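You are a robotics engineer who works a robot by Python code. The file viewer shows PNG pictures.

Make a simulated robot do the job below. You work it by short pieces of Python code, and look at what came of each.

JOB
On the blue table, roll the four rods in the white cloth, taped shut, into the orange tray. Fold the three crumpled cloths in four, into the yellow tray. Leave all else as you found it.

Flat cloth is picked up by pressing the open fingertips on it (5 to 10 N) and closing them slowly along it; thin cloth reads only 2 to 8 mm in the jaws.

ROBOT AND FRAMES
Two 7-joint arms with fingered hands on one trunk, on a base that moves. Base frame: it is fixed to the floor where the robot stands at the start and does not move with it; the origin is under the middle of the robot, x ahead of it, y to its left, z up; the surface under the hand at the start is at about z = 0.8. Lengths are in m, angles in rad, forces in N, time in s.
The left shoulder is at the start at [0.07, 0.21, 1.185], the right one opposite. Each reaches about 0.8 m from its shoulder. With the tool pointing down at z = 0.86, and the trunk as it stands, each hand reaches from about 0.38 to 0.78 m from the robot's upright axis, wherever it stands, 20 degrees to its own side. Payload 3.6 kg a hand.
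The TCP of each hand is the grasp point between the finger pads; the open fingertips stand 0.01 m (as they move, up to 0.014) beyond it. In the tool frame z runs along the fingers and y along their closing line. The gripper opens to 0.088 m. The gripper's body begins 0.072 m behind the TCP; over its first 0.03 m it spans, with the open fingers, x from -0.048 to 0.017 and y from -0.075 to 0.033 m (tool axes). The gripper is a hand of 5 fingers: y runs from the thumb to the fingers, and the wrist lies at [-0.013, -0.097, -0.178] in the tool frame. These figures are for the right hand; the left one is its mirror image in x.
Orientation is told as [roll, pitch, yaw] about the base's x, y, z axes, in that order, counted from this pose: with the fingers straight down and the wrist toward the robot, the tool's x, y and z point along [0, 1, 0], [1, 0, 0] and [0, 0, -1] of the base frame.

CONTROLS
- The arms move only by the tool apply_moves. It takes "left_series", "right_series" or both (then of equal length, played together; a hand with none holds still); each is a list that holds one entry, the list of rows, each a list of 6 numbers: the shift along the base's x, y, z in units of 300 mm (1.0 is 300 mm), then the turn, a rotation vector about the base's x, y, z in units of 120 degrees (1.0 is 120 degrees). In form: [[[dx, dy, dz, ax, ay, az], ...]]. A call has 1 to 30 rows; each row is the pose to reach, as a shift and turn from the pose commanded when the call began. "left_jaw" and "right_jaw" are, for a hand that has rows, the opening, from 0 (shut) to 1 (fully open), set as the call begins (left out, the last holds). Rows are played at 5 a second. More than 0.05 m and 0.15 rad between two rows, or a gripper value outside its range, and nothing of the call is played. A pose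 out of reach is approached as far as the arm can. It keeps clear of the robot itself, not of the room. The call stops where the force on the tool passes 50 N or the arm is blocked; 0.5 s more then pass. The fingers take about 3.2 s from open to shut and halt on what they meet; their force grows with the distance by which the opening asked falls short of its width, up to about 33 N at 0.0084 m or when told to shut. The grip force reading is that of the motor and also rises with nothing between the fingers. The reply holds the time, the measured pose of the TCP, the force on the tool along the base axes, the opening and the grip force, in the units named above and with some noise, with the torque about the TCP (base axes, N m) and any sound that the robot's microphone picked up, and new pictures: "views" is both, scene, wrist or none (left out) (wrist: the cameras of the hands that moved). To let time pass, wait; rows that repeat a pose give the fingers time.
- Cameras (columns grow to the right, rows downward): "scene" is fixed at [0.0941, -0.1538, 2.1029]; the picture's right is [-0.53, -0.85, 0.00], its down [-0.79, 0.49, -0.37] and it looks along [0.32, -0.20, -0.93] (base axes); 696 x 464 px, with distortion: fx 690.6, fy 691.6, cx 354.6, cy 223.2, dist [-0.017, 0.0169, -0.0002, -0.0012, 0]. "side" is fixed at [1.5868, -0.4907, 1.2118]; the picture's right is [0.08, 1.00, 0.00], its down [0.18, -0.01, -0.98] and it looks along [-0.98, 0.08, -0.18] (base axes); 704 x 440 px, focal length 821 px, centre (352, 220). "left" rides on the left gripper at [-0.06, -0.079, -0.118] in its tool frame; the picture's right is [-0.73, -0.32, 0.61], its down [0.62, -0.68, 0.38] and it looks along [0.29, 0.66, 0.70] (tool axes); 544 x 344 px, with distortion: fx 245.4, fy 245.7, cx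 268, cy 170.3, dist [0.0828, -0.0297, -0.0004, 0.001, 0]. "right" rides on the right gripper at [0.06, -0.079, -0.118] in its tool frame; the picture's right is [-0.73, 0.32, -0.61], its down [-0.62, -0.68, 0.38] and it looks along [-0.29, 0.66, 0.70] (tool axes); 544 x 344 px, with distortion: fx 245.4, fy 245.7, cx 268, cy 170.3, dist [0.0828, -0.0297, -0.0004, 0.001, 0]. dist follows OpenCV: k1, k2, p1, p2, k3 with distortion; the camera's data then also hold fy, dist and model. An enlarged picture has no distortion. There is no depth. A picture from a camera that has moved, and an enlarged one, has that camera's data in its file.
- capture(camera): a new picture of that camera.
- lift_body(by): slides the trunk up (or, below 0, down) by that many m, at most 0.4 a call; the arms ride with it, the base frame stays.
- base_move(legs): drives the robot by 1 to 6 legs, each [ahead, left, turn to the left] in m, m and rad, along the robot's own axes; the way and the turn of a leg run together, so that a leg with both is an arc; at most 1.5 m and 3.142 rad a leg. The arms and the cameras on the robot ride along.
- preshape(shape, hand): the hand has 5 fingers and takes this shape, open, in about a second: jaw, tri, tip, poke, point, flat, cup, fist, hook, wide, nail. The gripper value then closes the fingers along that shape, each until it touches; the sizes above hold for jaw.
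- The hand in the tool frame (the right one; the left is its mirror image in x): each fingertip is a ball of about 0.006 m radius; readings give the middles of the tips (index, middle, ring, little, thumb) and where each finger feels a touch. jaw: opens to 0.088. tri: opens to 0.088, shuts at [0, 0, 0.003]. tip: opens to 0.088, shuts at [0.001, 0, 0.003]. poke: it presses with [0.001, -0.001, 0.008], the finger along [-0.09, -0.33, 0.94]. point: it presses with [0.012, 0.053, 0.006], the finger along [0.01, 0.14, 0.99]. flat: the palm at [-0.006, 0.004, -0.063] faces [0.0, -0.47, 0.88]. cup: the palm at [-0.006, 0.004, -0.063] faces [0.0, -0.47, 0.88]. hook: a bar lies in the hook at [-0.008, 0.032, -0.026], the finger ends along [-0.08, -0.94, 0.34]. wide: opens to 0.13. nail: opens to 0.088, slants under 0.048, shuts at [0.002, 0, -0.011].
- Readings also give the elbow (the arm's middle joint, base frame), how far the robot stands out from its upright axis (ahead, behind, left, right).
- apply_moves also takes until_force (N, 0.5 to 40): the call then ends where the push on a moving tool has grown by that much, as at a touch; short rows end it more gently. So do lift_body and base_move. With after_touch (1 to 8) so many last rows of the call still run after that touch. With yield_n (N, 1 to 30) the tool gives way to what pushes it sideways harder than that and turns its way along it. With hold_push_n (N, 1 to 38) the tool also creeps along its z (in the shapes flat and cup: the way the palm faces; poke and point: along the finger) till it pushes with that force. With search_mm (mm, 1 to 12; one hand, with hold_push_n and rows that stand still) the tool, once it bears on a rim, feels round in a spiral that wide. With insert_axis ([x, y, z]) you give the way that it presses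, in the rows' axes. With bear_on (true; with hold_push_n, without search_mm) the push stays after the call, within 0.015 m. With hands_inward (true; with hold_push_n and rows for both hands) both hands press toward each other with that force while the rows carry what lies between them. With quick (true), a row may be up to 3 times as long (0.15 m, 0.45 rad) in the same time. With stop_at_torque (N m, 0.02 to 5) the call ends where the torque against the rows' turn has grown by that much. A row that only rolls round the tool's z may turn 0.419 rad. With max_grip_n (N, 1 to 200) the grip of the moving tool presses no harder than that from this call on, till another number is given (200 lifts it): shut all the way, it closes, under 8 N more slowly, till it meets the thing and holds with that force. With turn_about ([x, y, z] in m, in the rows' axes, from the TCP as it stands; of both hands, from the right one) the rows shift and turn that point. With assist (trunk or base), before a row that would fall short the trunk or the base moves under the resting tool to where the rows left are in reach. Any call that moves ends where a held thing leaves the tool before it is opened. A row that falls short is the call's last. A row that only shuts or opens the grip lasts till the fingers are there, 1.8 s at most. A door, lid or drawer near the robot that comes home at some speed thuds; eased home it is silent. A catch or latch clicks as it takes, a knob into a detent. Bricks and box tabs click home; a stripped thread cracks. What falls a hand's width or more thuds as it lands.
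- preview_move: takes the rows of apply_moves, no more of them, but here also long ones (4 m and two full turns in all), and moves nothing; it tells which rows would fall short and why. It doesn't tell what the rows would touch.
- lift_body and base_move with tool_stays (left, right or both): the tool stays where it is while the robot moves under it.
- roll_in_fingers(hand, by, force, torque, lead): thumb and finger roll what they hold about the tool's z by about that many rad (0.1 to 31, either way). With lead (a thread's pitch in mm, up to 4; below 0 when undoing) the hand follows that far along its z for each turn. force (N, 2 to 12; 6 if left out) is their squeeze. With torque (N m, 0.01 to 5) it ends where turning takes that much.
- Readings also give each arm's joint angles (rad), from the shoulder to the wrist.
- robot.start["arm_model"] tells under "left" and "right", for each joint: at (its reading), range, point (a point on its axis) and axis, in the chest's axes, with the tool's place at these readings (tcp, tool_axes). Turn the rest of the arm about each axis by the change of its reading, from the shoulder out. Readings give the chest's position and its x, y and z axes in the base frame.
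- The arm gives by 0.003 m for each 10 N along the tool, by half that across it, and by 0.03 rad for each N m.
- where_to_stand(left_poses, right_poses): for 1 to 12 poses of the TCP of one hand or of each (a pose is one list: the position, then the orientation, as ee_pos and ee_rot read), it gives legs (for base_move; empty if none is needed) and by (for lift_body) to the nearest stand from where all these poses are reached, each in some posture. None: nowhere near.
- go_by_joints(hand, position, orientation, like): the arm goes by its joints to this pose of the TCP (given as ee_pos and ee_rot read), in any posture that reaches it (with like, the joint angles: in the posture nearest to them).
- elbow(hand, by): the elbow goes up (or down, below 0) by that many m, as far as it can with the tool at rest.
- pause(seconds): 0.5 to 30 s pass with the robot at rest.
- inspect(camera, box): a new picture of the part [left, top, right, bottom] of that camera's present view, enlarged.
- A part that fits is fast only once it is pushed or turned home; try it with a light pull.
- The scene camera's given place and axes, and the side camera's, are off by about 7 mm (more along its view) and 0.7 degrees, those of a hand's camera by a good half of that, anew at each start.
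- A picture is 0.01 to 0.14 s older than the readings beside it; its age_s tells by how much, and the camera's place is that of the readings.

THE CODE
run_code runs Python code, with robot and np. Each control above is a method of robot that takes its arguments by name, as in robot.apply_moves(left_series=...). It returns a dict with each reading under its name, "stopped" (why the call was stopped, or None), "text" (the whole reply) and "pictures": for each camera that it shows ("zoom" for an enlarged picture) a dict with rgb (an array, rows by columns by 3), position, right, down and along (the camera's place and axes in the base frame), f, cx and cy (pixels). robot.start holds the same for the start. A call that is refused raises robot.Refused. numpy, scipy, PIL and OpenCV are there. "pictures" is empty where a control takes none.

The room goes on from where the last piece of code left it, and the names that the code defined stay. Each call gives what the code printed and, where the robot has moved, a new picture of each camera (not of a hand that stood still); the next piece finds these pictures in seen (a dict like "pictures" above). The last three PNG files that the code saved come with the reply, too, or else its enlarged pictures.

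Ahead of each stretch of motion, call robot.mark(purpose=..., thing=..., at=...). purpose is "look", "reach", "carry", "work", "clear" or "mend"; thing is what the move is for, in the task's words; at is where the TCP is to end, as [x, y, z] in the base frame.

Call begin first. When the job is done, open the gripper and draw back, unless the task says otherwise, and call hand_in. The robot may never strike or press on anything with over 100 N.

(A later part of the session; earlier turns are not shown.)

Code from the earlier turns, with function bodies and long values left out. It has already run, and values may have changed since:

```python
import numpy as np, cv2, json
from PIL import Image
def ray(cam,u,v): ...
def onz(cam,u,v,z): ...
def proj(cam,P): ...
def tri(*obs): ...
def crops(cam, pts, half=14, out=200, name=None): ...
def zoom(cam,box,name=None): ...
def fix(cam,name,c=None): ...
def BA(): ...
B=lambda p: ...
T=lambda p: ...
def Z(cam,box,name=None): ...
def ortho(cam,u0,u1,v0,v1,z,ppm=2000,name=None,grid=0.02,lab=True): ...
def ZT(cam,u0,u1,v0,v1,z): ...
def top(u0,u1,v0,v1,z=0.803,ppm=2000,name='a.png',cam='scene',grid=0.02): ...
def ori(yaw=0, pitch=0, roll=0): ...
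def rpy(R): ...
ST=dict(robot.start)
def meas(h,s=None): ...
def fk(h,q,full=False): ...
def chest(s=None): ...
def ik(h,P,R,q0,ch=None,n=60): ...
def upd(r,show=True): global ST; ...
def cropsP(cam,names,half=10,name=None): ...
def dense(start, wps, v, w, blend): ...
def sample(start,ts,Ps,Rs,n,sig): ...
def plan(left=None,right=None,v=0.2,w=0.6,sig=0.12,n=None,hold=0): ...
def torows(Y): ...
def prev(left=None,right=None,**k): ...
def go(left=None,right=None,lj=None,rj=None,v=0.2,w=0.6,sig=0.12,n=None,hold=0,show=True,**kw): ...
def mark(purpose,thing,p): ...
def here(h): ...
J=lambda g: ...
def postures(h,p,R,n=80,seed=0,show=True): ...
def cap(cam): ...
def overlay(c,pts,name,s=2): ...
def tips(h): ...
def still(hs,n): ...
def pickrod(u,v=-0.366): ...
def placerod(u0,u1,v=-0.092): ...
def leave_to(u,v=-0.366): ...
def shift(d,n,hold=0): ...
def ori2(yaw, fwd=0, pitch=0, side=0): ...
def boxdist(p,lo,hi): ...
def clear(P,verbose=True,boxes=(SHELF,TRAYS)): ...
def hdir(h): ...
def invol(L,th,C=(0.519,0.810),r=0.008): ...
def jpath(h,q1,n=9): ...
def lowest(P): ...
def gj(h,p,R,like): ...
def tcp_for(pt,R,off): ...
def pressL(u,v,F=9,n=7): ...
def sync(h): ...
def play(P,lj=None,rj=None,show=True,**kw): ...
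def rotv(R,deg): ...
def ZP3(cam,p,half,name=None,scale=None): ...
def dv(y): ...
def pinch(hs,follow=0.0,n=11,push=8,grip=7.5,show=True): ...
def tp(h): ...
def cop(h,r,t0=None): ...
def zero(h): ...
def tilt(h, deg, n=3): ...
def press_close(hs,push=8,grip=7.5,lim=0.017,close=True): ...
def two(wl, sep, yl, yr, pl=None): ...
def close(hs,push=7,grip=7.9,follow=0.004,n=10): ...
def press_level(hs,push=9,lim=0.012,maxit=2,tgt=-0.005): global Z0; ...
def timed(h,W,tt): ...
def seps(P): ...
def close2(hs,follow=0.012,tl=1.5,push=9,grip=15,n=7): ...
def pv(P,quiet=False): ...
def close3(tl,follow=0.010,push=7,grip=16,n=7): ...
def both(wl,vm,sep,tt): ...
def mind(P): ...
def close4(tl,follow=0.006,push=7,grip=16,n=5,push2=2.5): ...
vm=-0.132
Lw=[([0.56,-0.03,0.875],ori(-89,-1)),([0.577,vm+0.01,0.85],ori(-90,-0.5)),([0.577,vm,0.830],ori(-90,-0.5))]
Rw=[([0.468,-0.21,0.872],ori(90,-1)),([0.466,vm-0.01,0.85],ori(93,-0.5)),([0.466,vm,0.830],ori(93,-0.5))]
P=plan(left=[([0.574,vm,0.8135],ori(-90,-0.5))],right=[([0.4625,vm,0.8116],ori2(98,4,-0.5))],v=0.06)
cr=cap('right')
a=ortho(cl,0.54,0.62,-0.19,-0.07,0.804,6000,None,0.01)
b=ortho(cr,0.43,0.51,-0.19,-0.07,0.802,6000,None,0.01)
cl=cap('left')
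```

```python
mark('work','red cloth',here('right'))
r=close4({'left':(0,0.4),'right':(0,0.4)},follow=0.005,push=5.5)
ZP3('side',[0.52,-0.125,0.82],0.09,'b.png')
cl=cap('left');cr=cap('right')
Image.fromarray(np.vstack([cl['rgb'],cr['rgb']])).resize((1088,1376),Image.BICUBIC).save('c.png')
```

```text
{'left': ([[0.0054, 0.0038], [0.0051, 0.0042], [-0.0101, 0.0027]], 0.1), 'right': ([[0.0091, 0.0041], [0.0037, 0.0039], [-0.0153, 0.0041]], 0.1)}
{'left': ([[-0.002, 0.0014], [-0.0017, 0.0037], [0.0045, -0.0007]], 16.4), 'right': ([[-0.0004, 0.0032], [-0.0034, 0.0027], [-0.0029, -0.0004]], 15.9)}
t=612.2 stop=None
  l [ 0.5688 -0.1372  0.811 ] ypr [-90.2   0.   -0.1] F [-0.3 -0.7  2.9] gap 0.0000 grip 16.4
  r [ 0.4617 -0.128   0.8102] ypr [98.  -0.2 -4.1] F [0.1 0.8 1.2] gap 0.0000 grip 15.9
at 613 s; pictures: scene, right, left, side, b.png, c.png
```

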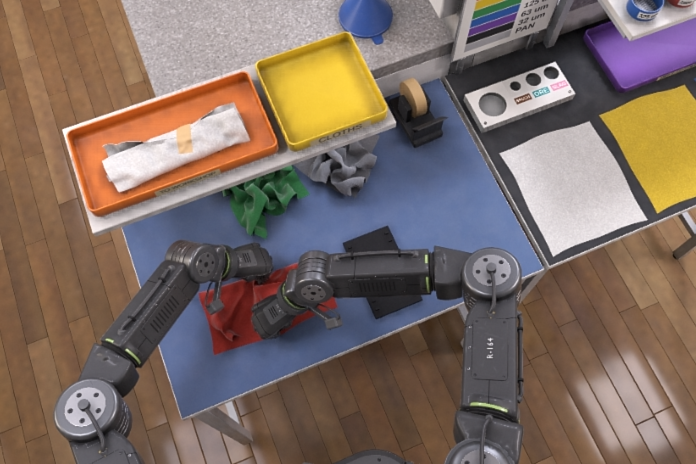

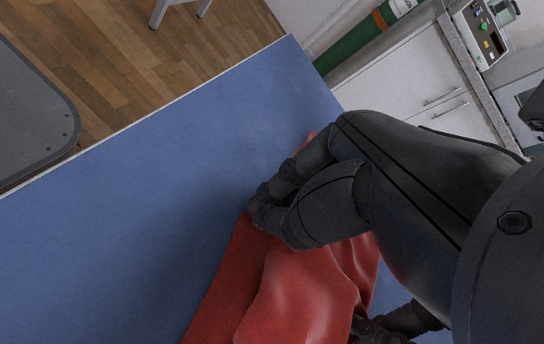

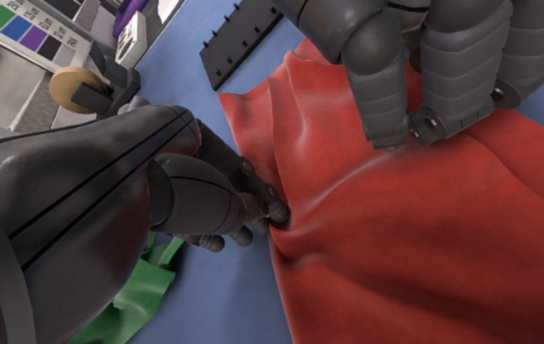

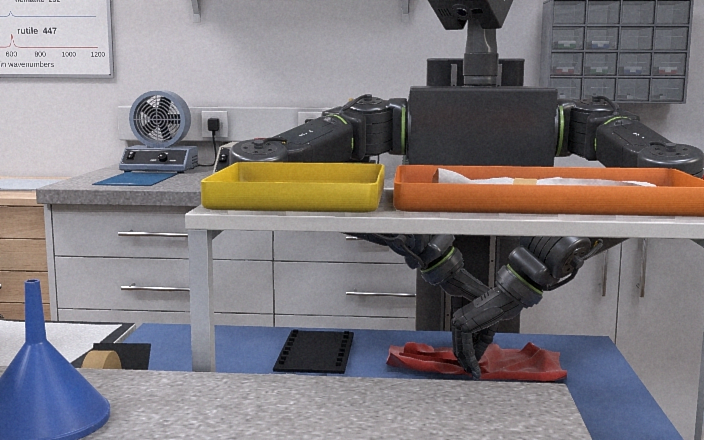

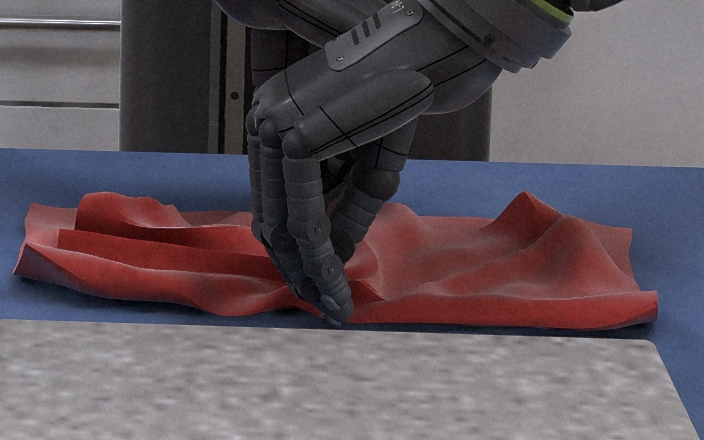

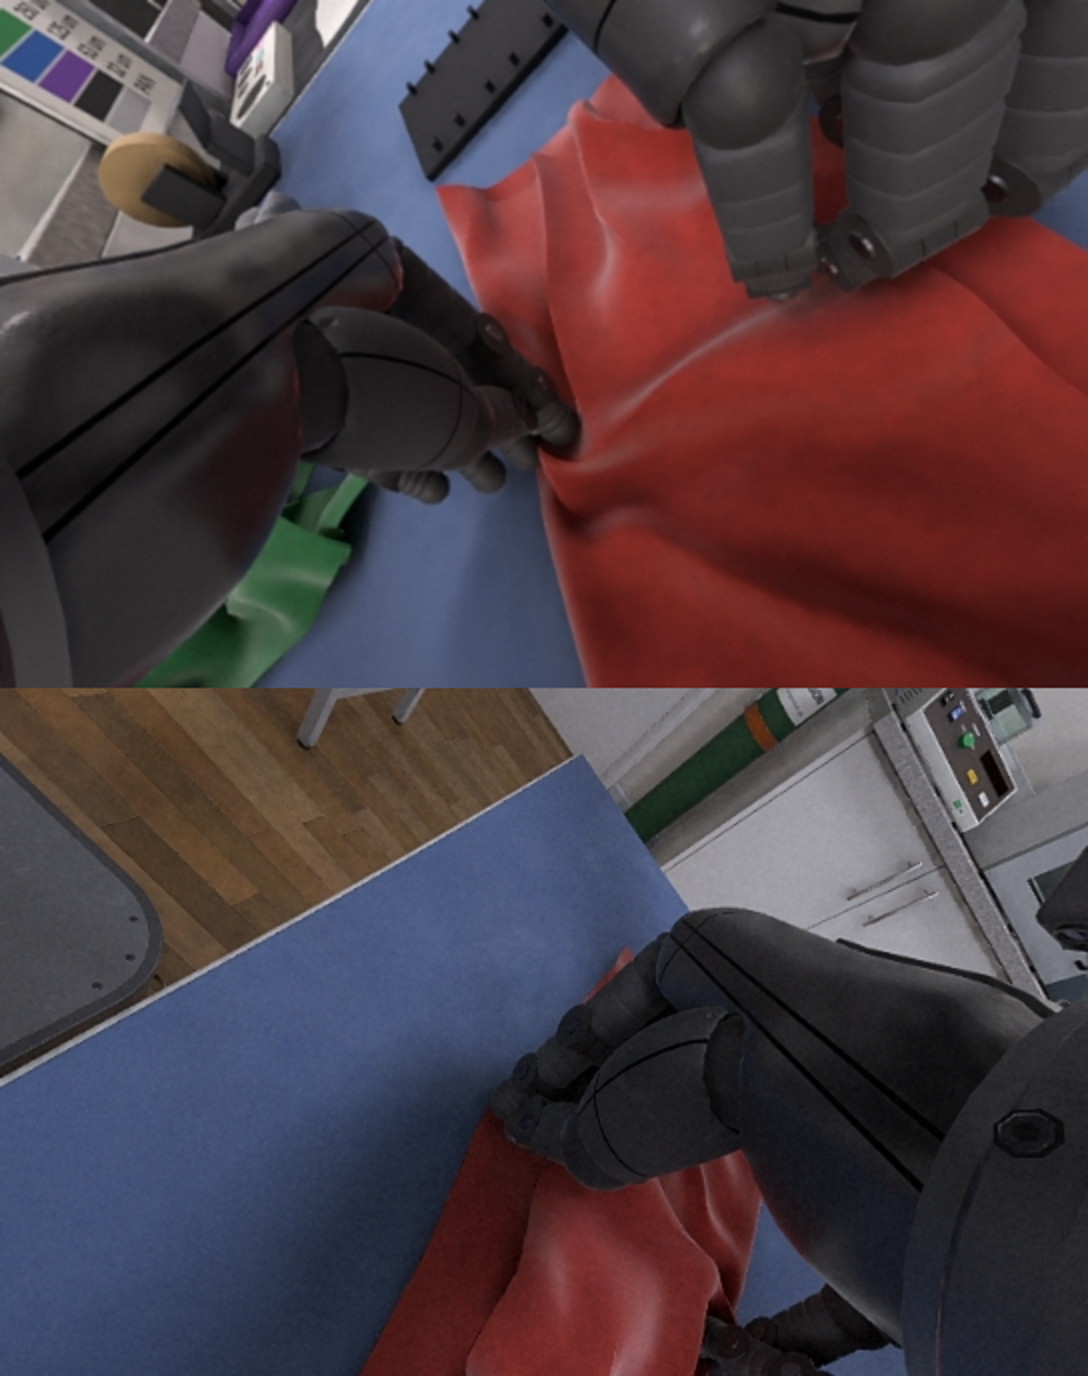

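```python
ZP3('left',[0.569,-0.137,0.808],0.025,'a.png');ZP3('right',[0.462,-0.128,0.808],0.025,'b.png');ZP3('side',[0.569,-0.137,0.815],0.035,'c.png')
print(ST['left_fingertips'],ST['right_fingertips'],ST.get('left_touch'),ST.get('right_touch'))
```

```text
[[-0.0053, -0.002, 0.0014], [0.0109, -0.0017, 0.0037], [0.0233, -0.0013, -0.0001], [0.0364, 0.0002, -0.0105], [0.0024, 0.0045, -0.0007]] [[0.0067, -0.0004, 0.0032], [-0.0083, -0.0034, 0.0027], [-0.0227, -0.0012, -0.0006], [-0.0361, 0.0001, -0.0099], [0.0006, -0.0029, -0.0004]] None None
at 616 s; pictures: a.png, b.png, c.png
```

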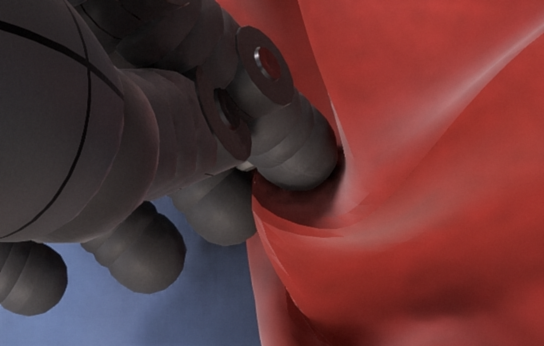

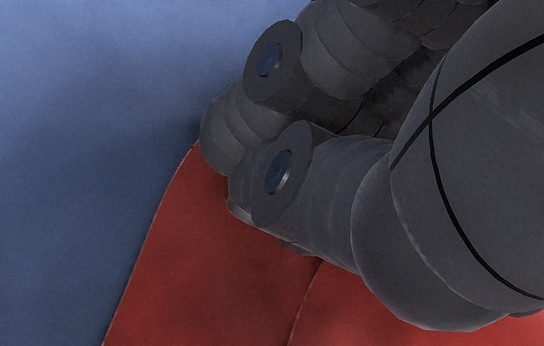

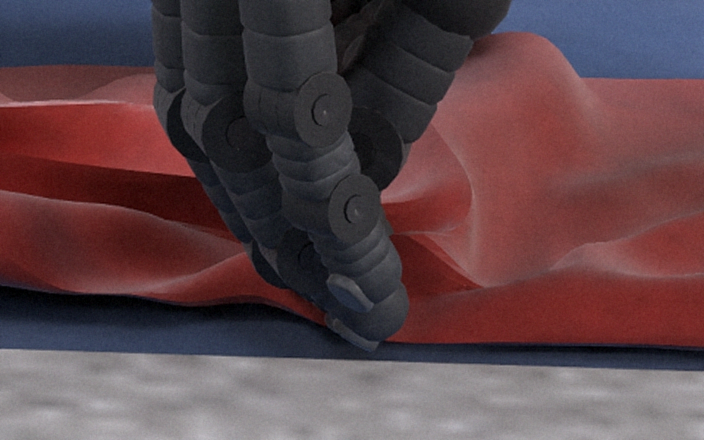

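```python
top(0.42,0.64,-0.29,0.03,name='a.png',ppm=3500);ZP3('scene',[0.462,-0.128,0.808],0.04,'b.png');ZP3('left',[0.475,-0.125,0.808],0.04,'c.png')
```

```text
at 619 s; pictures: a.png, b.png, c.png
```

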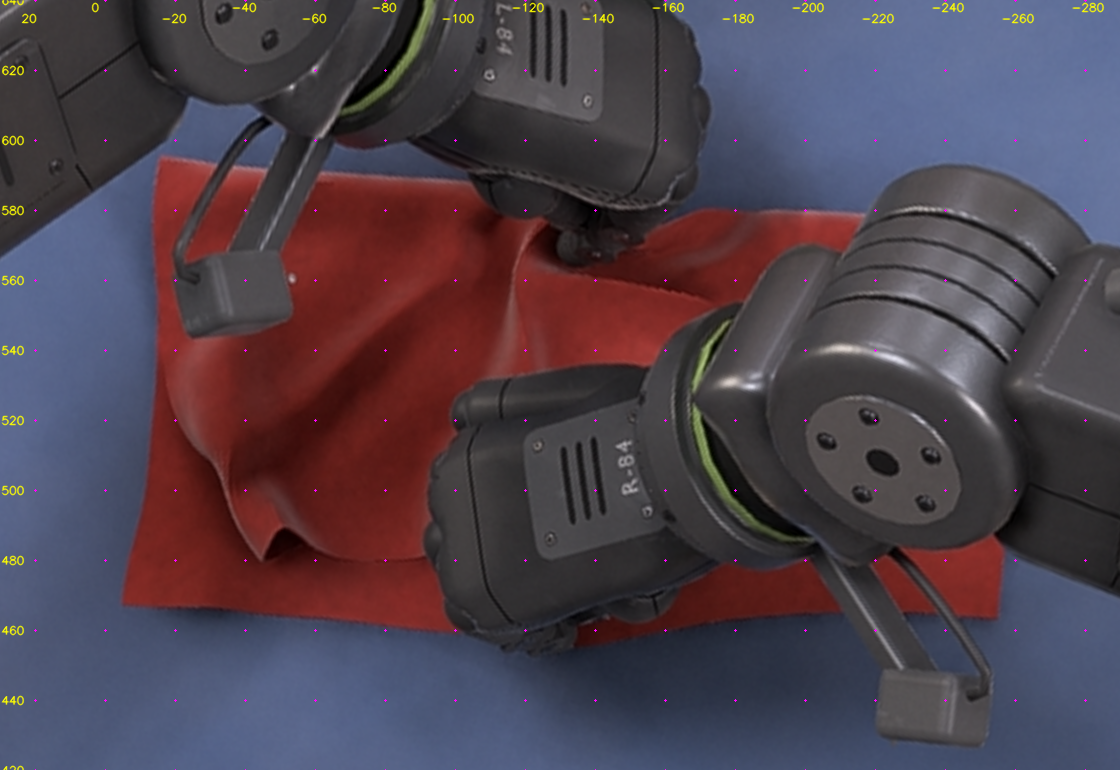

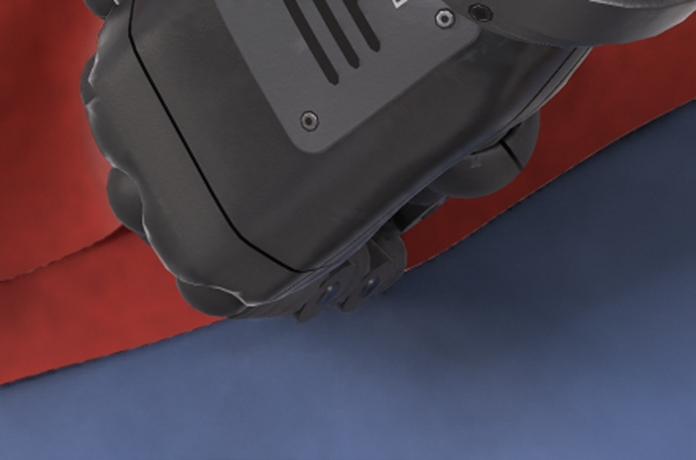

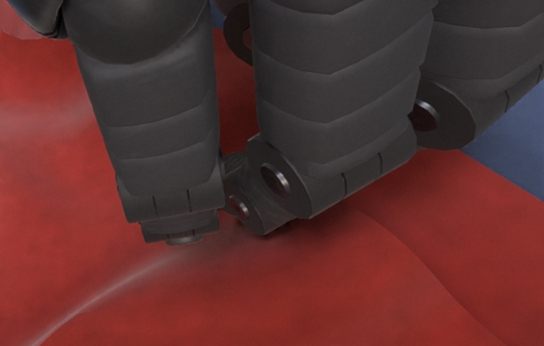

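```python
P={h:shift(np.array([0,0,0.022]),4) for h in('left','right')}
mark('work','red cloth',here('right')+np.array([0,0,0.022]));play(P)
print(ST['left_fingertips'],ST['right_fingertips'])
top(0.42,0.64,-0.29,0.03,name='a.png',ppm=3500);ZP3('side',[0.52,-0.125,0.82],0.09,'b.png')
cl=cap('left');cr=cap('right')
Image.fromarray(np.vstack([cl['rgb'],cr['rgb']])).resize((1088,1376),Image.BICUBIC).save('c.png')
```

```text
t=620.6 stop=None
  l [ 0.569  -0.1373  0.8322] ypr [-90.2   0.   -0.1] F [-0.6 -1.6 -1. ] gap 0.0000 grip 16.0
  r [ 0.4621 -0.1282  0.8311] ypr [98.  -0.2 -4.1] F [-0.6  0.5 -0.4] gap 0.0000 grip 3.2
[[-0.0053, -0.002, 0.0014], [0.0087, -0.0013, 0.0036], [0.0233, -0.0013, -0.0001], [0.0364, 0.0002, -0.0105], [0.002, 0.0061, -0.0007]] [[0.0065, 0.0021, 0.004], [-0.0101, 0.001, 0.0037], [-0.0231, 0.0018, 0.0001], [-0.036, 0.0044, -0.0098], [-0.001, -0.0064, 0.0005]]
at 621 s; pictures: scene, right, left, side, a.png, b.png, c.png
```

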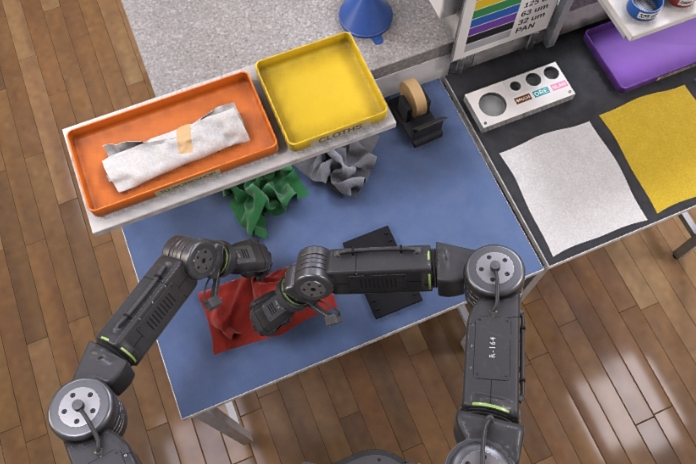

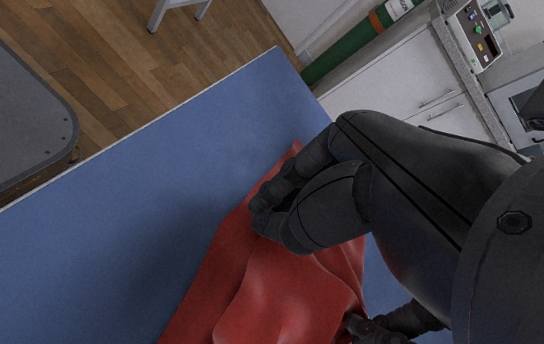

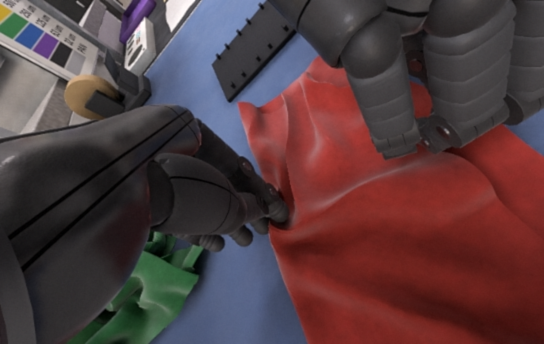

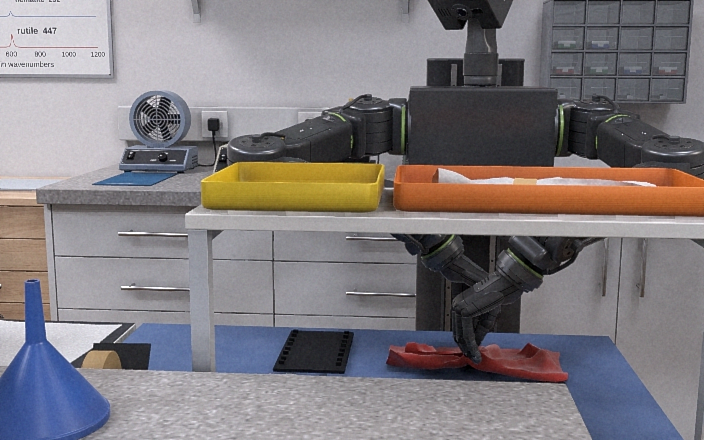

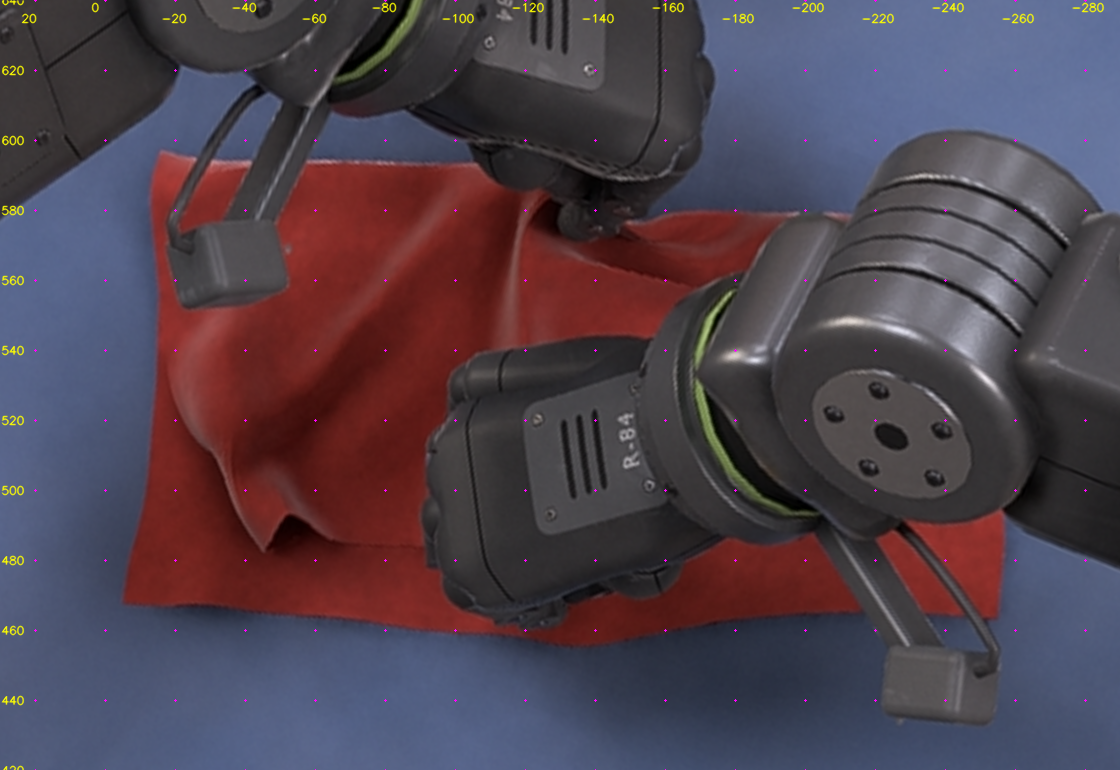

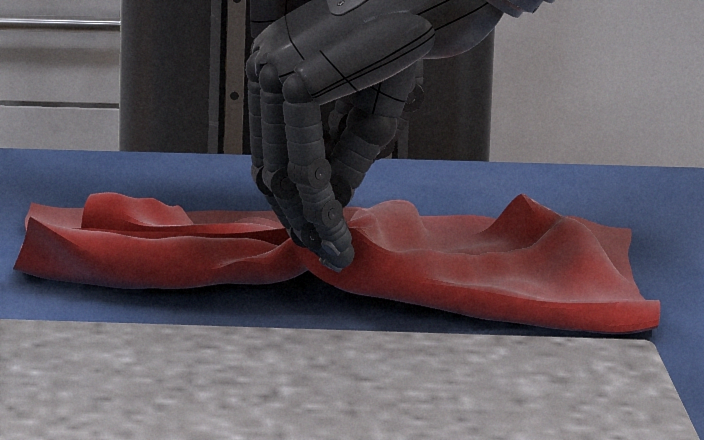

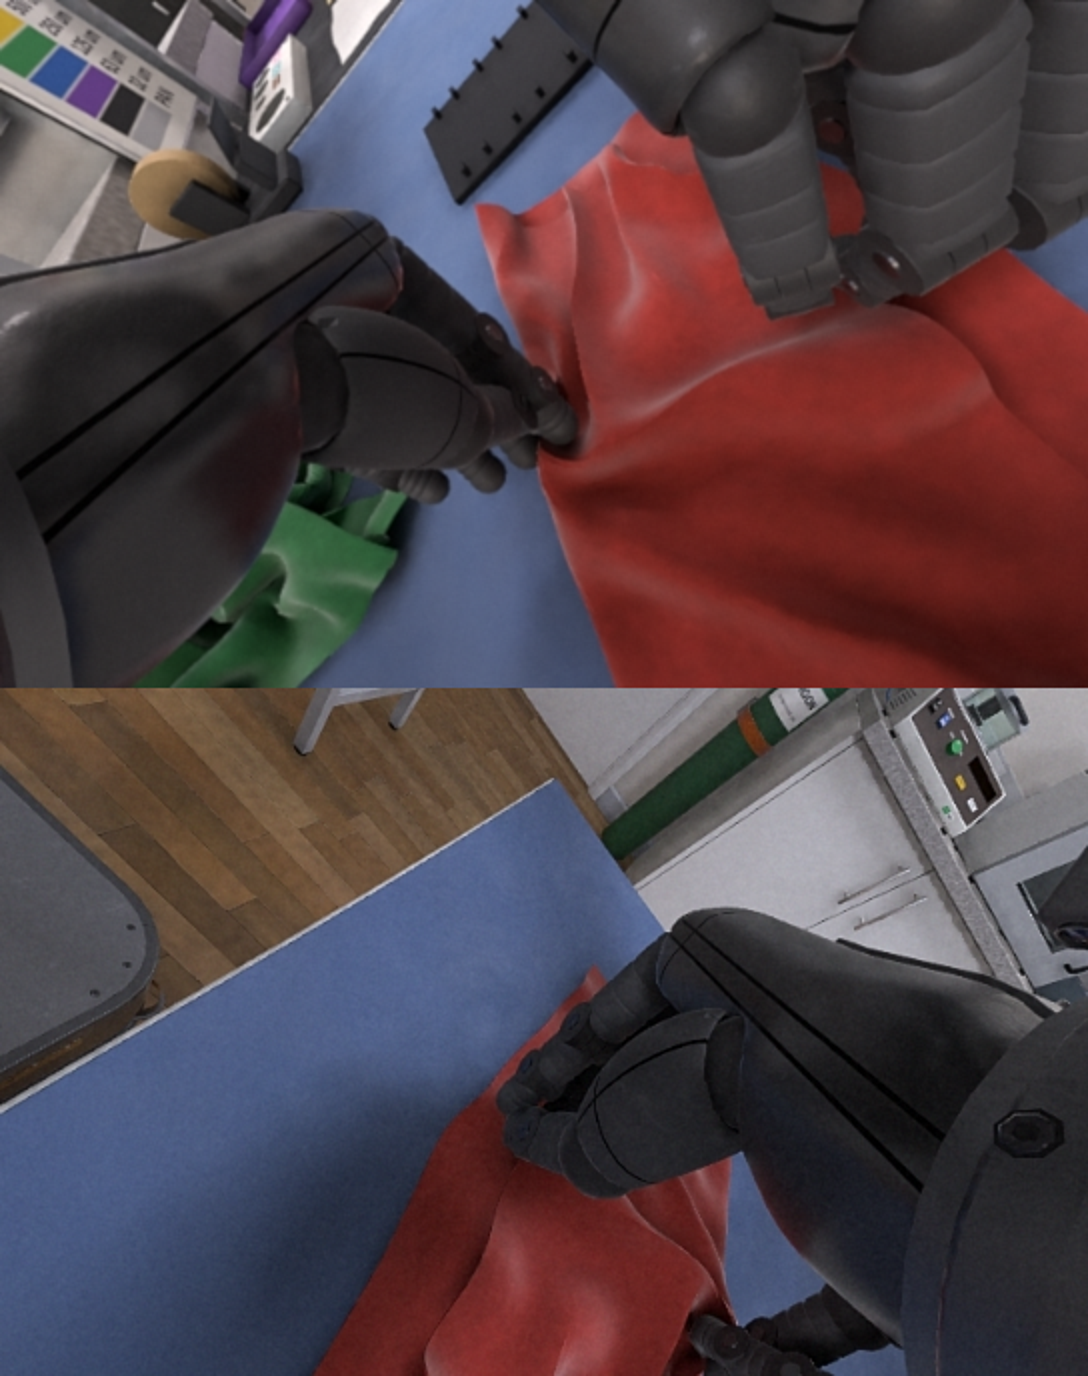

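```python
mark('mend','red cloth',[0.465,-0.132,0.8116])
go(right=[([0.465,-0.132,0.828],ori(93,-0.5))],rj=J(0.044),n=6)
cr=cap('right');ortho(cr,0.43,0.51,-0.19,-0.07,0.802,6000,'a.png',0.01);print(tp('right'))
```

```text
t=622.2 stop=None
  l [ 0.569  -0.1377  0.8325] ypr [-90.2   0.   -0.1] F [-0.4 -1.3 -1.1] gap 0.0000 grip 16.2
  r [ 0.4654 -0.1316  0.8272] ypr [93.  -0.4 -0.1] F [-0.4  0.   0. ] gap 0.0435 grip 0.1
[[ 0.4579 -0.1041  0.825 ]
 [ 0.4726 -0.1033  0.8249]
 [ 0.4862 -0.1019  0.8269]
 [ 0.4997 -0.1001  0.8377]
 [ 0.4667 -0.1615  0.825 ]]
at 622 s; pictures: scene, right, side, a.png
```

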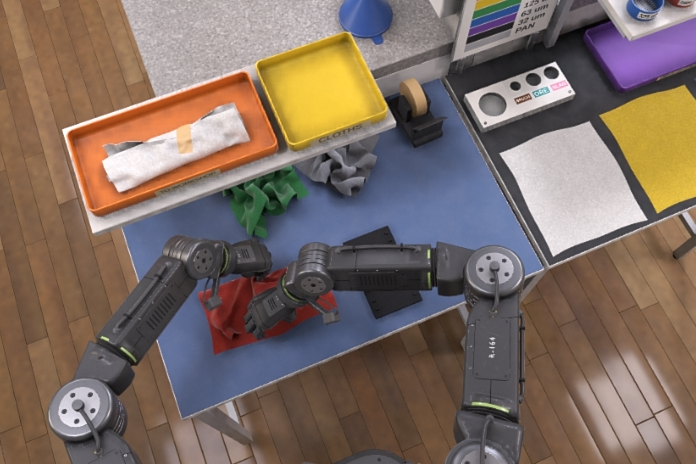

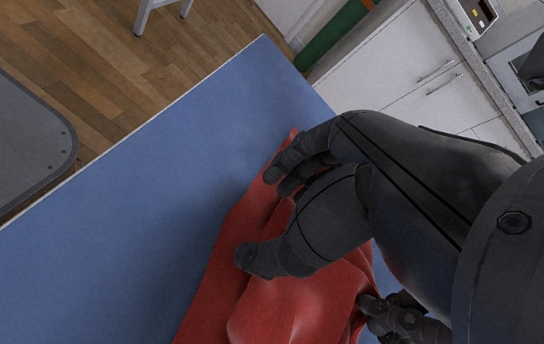

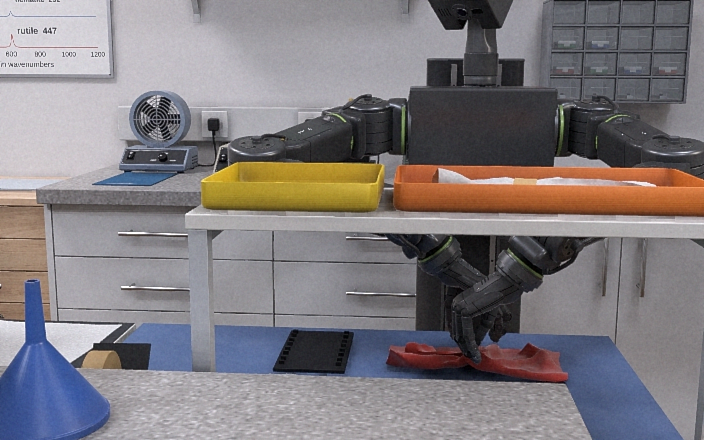

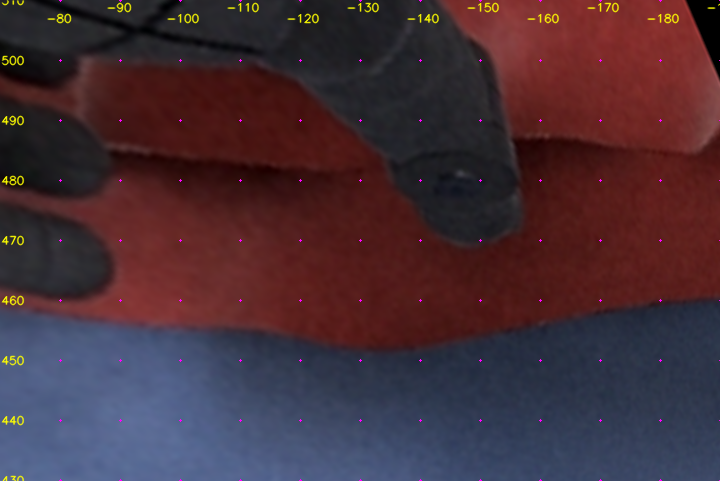

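```python
go(right=[([0.4685,-0.132,0.820],ori(92,-0.5)),([0.4685,-0.132,0.8116],ori(92,-0.5))],v=0.06,sig=0.08)
r=press_level(['right'],push=7,lim=0.02,maxit=1,tgt=-0.002)
print(tp('right'))
r=close4({'right':(0,0.4)},follow=0.005,push=6.5,n=6)
top(0.42,0.64,-0.29,0.03,name='a.png',ppm=3500);ZP3('right',[0.468,-0.128,0.808],0.035,'b.png');print(ST['right_fingertips'])
```

```text
t=623.2 stop=None
  l [ 0.569  -0.1378  0.8325] ypr [-90.2   0.   -0.1] F [-0.4 -1.3 -0.9] gap 0.0000 grip 15.7
  r [ 0.4684 -0.1317  0.8108] ypr [92.2 -0.5  0. ] F [-0.2 -0.   0.5] gap 0.0435 grip 0.1
cop {'right': (array([-0.0008, -0.0223]), np.float64(-8.1))} [None]
cop {'right': (array([ 0.0005, -0.0115]), np.float64(-7.6))} [None]
[[ 0.4615 -0.1037  0.808 ]
 [ 0.4761 -0.1031  0.8079]
 [ 0.4898 -0.1019  0.81  ]
 [ 0.5033 -0.1002  0.8207]
 [ 0.4701 -0.1599  0.8077]]
{'right': ([[-0.0006, 0.0017], [-0.0068, 0.001], [-0.011, 0.001]], 16.1)}
t=628.7 stop=None
  l [ 0.5686 -0.1384  0.8327] ypr [-90.2   0.1  -0.1] F [-0.1 -1.2 -1. ] gap 0.0000 grip 16.3
  r [ 0.469  -0.1285  0.8092] ypr [92.1  0.  -0.2] F [-0.3 -4.4  7.2] gap 0.0000 grip 16.1
[[0.0049, -0.0006, 0.0017], [-0.0092, -0.0068, 0.001], [-0.0229, -0.0013, 0.0005], [-0.0363, 0.0, -0.0112], [-0.0002, -0.011, 0.001]]
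at 629 s; pictures: scene, right, side, a.png, b.png
```

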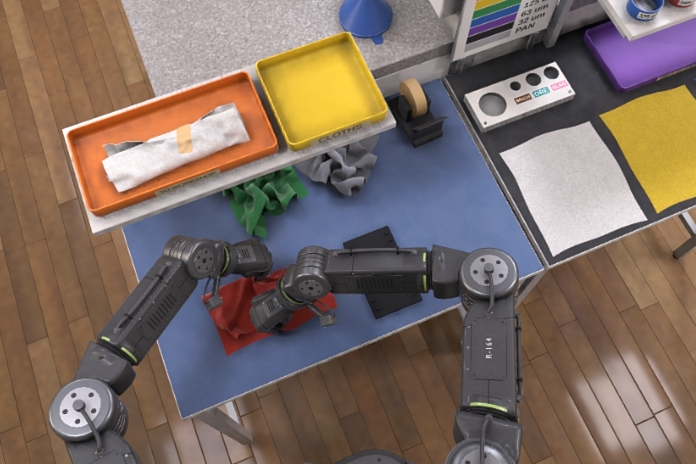

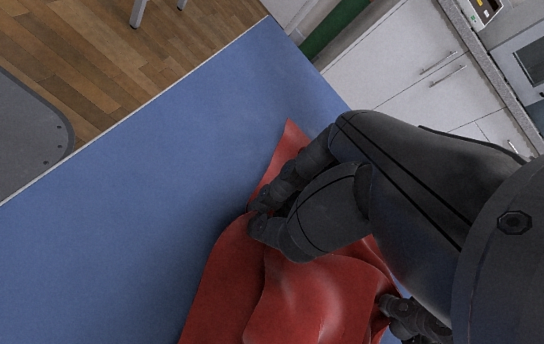

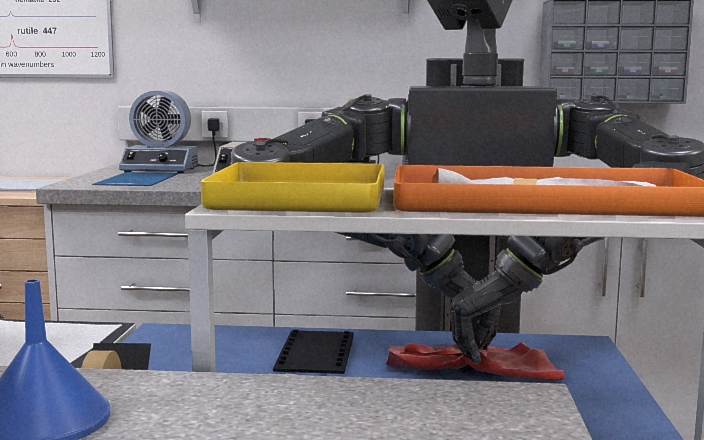

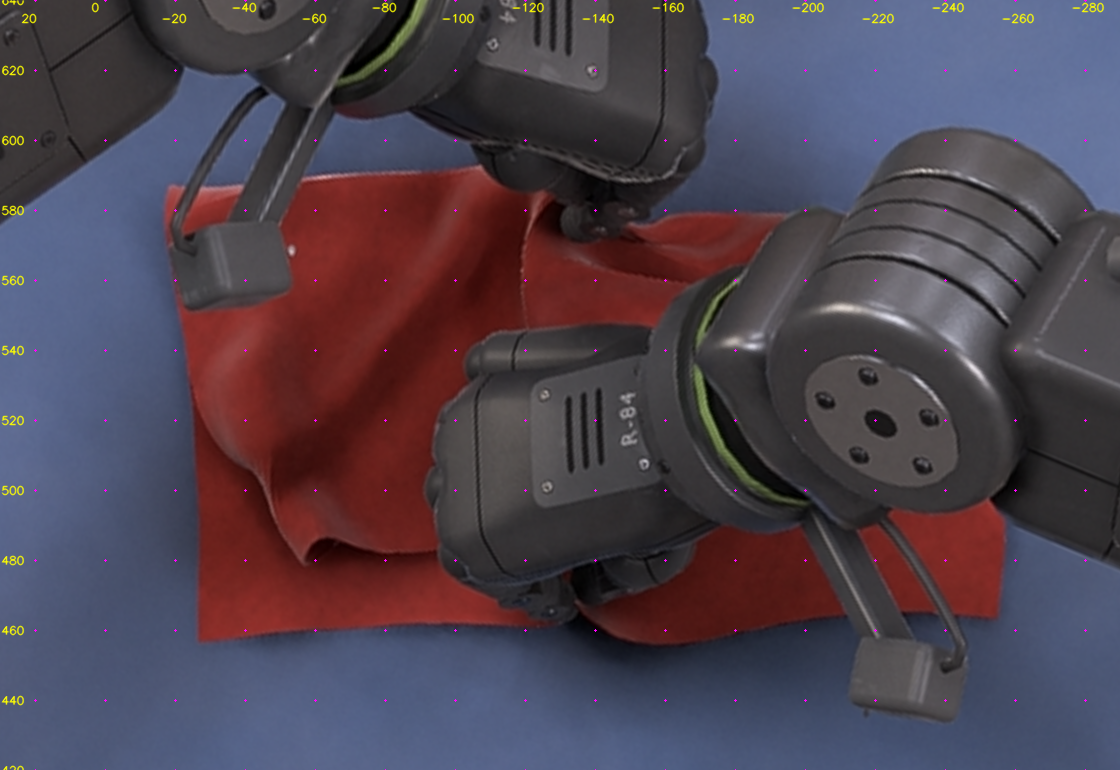

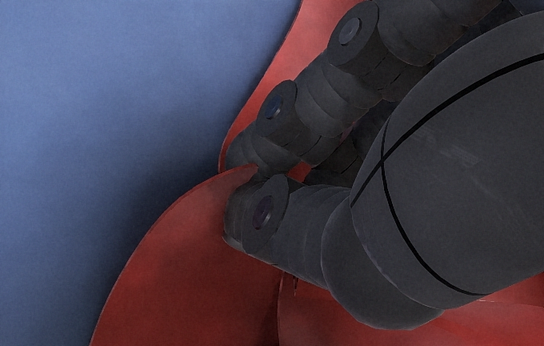

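```python
Lw=[([0.5686,-0.138,0.834],ori(-90,0)),([0.567,-0.130,0.865],ori(-90,0))]
Rw=[([0.467,-0.130,0.830],ori(92,0)),([0.465,-0.122,0.865],ori(91,0))]
P=plan(left=timed('left',Lw,[0.5,0.5]),right=timed('right',Rw,[0.5,0.5]));seps(P);print(mind(P))
if pv(P):
    mark('work','red cloth',[0.465,-0.122,0.865]);play(P)
    print(ST['left_fingertips'],ST['right_fingertips'])
    top(0.42,0.64,-0.29,0.03,name='a.png',ppm=3500);ZP3('side',[0.52,-0.125,0.84],0.09,'b.png')
    cl=cap('left');cr=cap('right')
    Image.fromarray(np.vstack([cl['rgb'],cr['rgb']])).resize((1088,1376),Image.BICUBIC).save('c.png')
```

```text
sep [0.103 0.102 0.102 0.102 0.102 0.102 0.102]
[0.028 0.029 0.03  0.031 0.031 0.032 0.032]
['every row is in reach'] 7
left shelf clearance (np.float64(0.027), 6, 0) ik err 0.0001 q [ 1.49  0.31 -1.65  1.21  2.   -0.97 -0.84] elbow [0.3782 0.1761 1.079 ]
right shelf clearance (np.float64(0.127), 4, 0) ik err 0.0002 q [ 1.44  0.65 -1.6   1.81  1.76 -0.91 -0.55] elbow [ 0.3382 -0.4734  1.0712]
hands apart 0.029 0
left table clearance (np.float64(0.027), 0, 5)
right table clearance (np.float64(0.004), 0, 5)
t=630.5 stop=None
  l [ 0.5672 -0.1298  0.8655] ypr [-90.2   0.   -0.1] F [-0.5 -0.3 -1. ] gap 0.0000 grip 16.5
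  r [ 0.4643 -0.1209  0.8649] ypr [91.2  0.  -0.1] F [-0.2 -0.1 -0.3] gap 0.0000 grip 16.0
[[-0.0053, -0.002, 0.0014], [0.0087, -0.0013, 0.0036], [0.0233, -0.0013, -0.0001], [0.0364, 0.0002, -0.0105], [0.002, 0.0061, -0.0007]] [[0.0052, -0.0013, 0.003], [-0.0092, -0.0068, 0.001], [-0.0229, -0.0013, 0.0005], [-0.0363, 0.0, -0.0112], [0.0, -0.0086, 0.0011]]
at 631 s; pictures: scene, right, left, side, a.png, b.png, c.png
```

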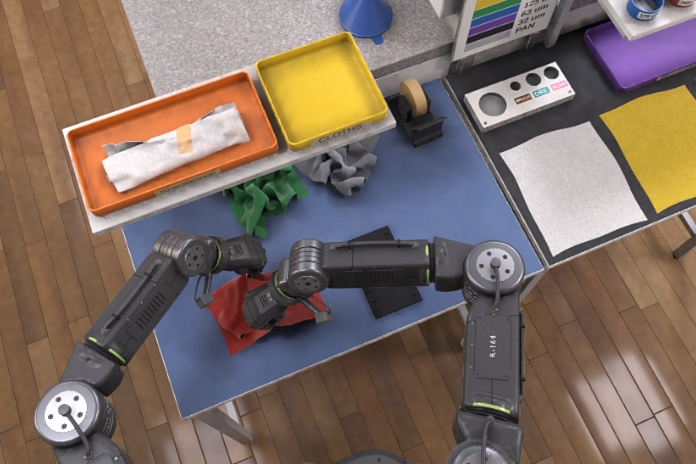

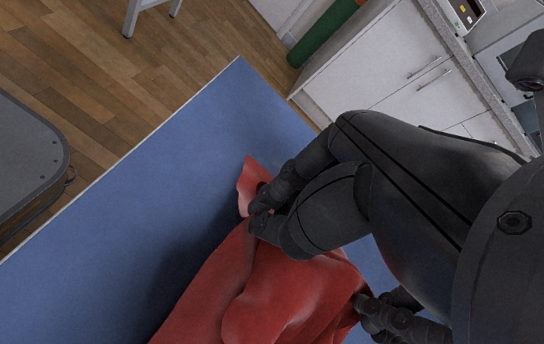

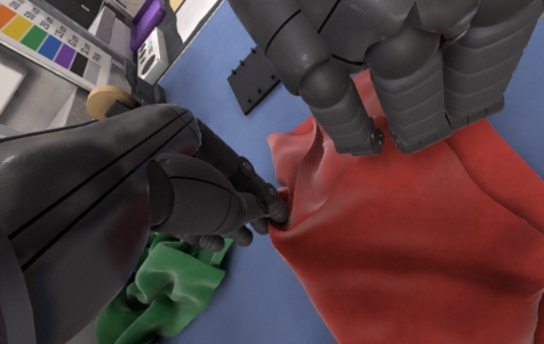

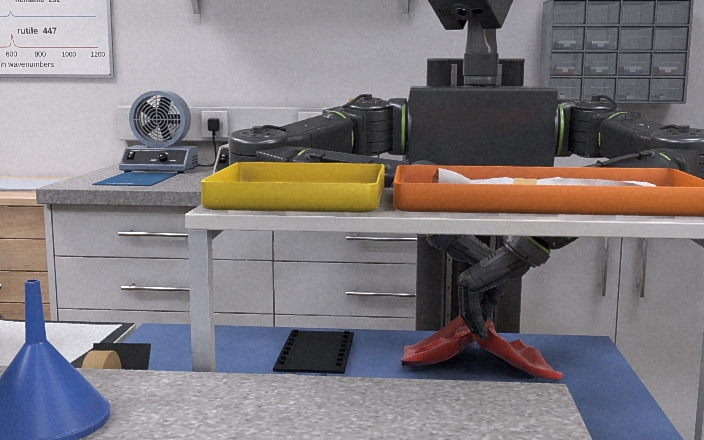

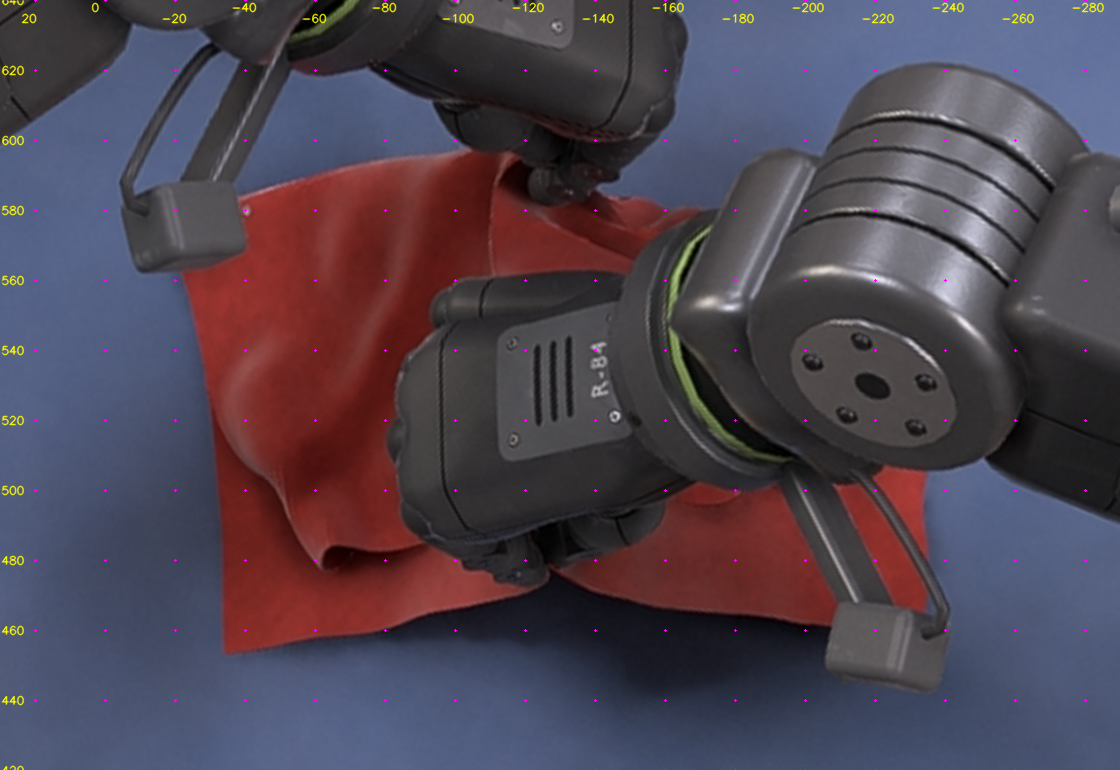

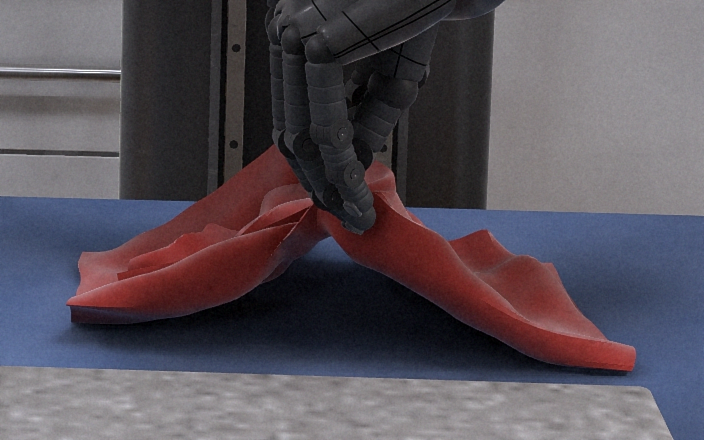

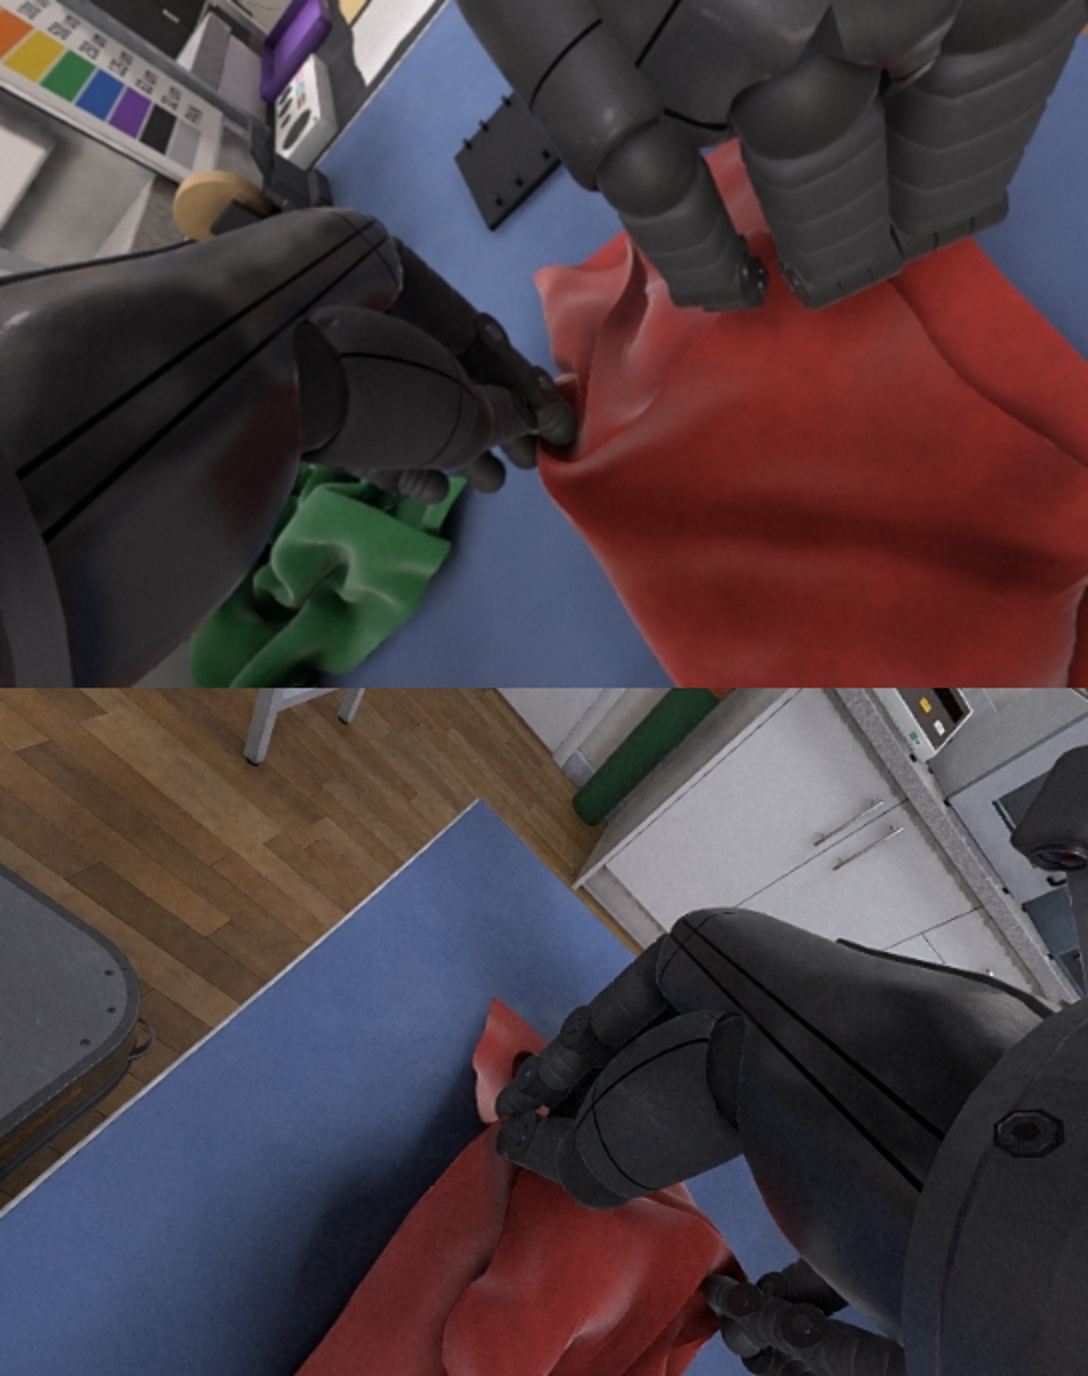

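```python
Lw=[([0.563,-0.105,0.91],ori(-90,0)),([0.560,-0.060,0.950],ori(-90,0))]
Rw=[([0.460,-0.099,0.91],ori(91,0)),([0.456,-0.055,0.950],ori(90,0))]
P=plan(left=timed('left',Lw,[0.5,0.6]),right=timed('right',Rw,[0.5,0.6]));seps(P);print(mind(P))
if pv(P):
    mark('work','red cloth',[0.456,-0.055,0.95]);play(P)
    print(ST['left_fingertips'],ST['right_fingertips'])
    ZP3('scene',[0.51,-0.06,0.88],0.11,'a.png');ZP3('side',[0.52,-0.06,0.88],0.09,'b.png')
    cl=cap('left');cr=cap('right')
    Image.fromarray(np.vstack([cl['rgb'],cr['rgb']])).resize((1088,1376),Image.BICUBIC).save('c.png')
```

```text
sep [0.103 0.103 0.103 0.103 0.104 0.104 0.104 0.104]
[0.032 0.032 0.033 0.033 0.034 0.034 0.034 0.035]
['every row is in reach'] 8
left shelf clearance (np.float64(0.027), 0, 0) ik err 0.0002 q [ 1.62  0.52 -1.58  1.37  2.06 -1.12 -0.81] elbow [0.3597 0.2375 1.1186]
right shelf clearance (np.float64(0.128), 0, 0) ik err 0.0 q [ 1.59  0.48 -1.53  1.79  1.78 -1.   -0.31] elbow [ 0.3653 -0.4253  1.1133]
hands apart 0.032 2
left table clearance (np.float64(0.064), 0, 5)
right table clearance (np.float64(0.064), 0, 5)
t=632.7 stop=None
  l [ 0.5603 -0.0592  0.9504] ypr [-90.2   0.   -0.1] F [-0.3 -1.5  0. ] gap 0.0000 grip 16.0
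  r [ 0.4563 -0.0539  0.9505] ypr [90.2  0.1  0. ] F [ 0.1 -0.1 -0.2] gap 0.0000 grip 16.1
[[-0.0053, -0.002, 0.0014], [0.0087, -0.0013, 0.0036], [0.0233, -0.0013, -0.0001], [0.0364, 0.0002, -0.0105], [0.002, 0.0061, -0.0007]] [[0.0052, -0.0013, 0.003], [-0.0092, -0.0068, 0.001], [-0.0229, -0.0013, 0.0005], [-0.0363, 0.0, -0.0112], [0.0, -0.0086, 0.0011]]
at 634 s; pictures: scene, right, left, side, a.png, b.png, c.png
```

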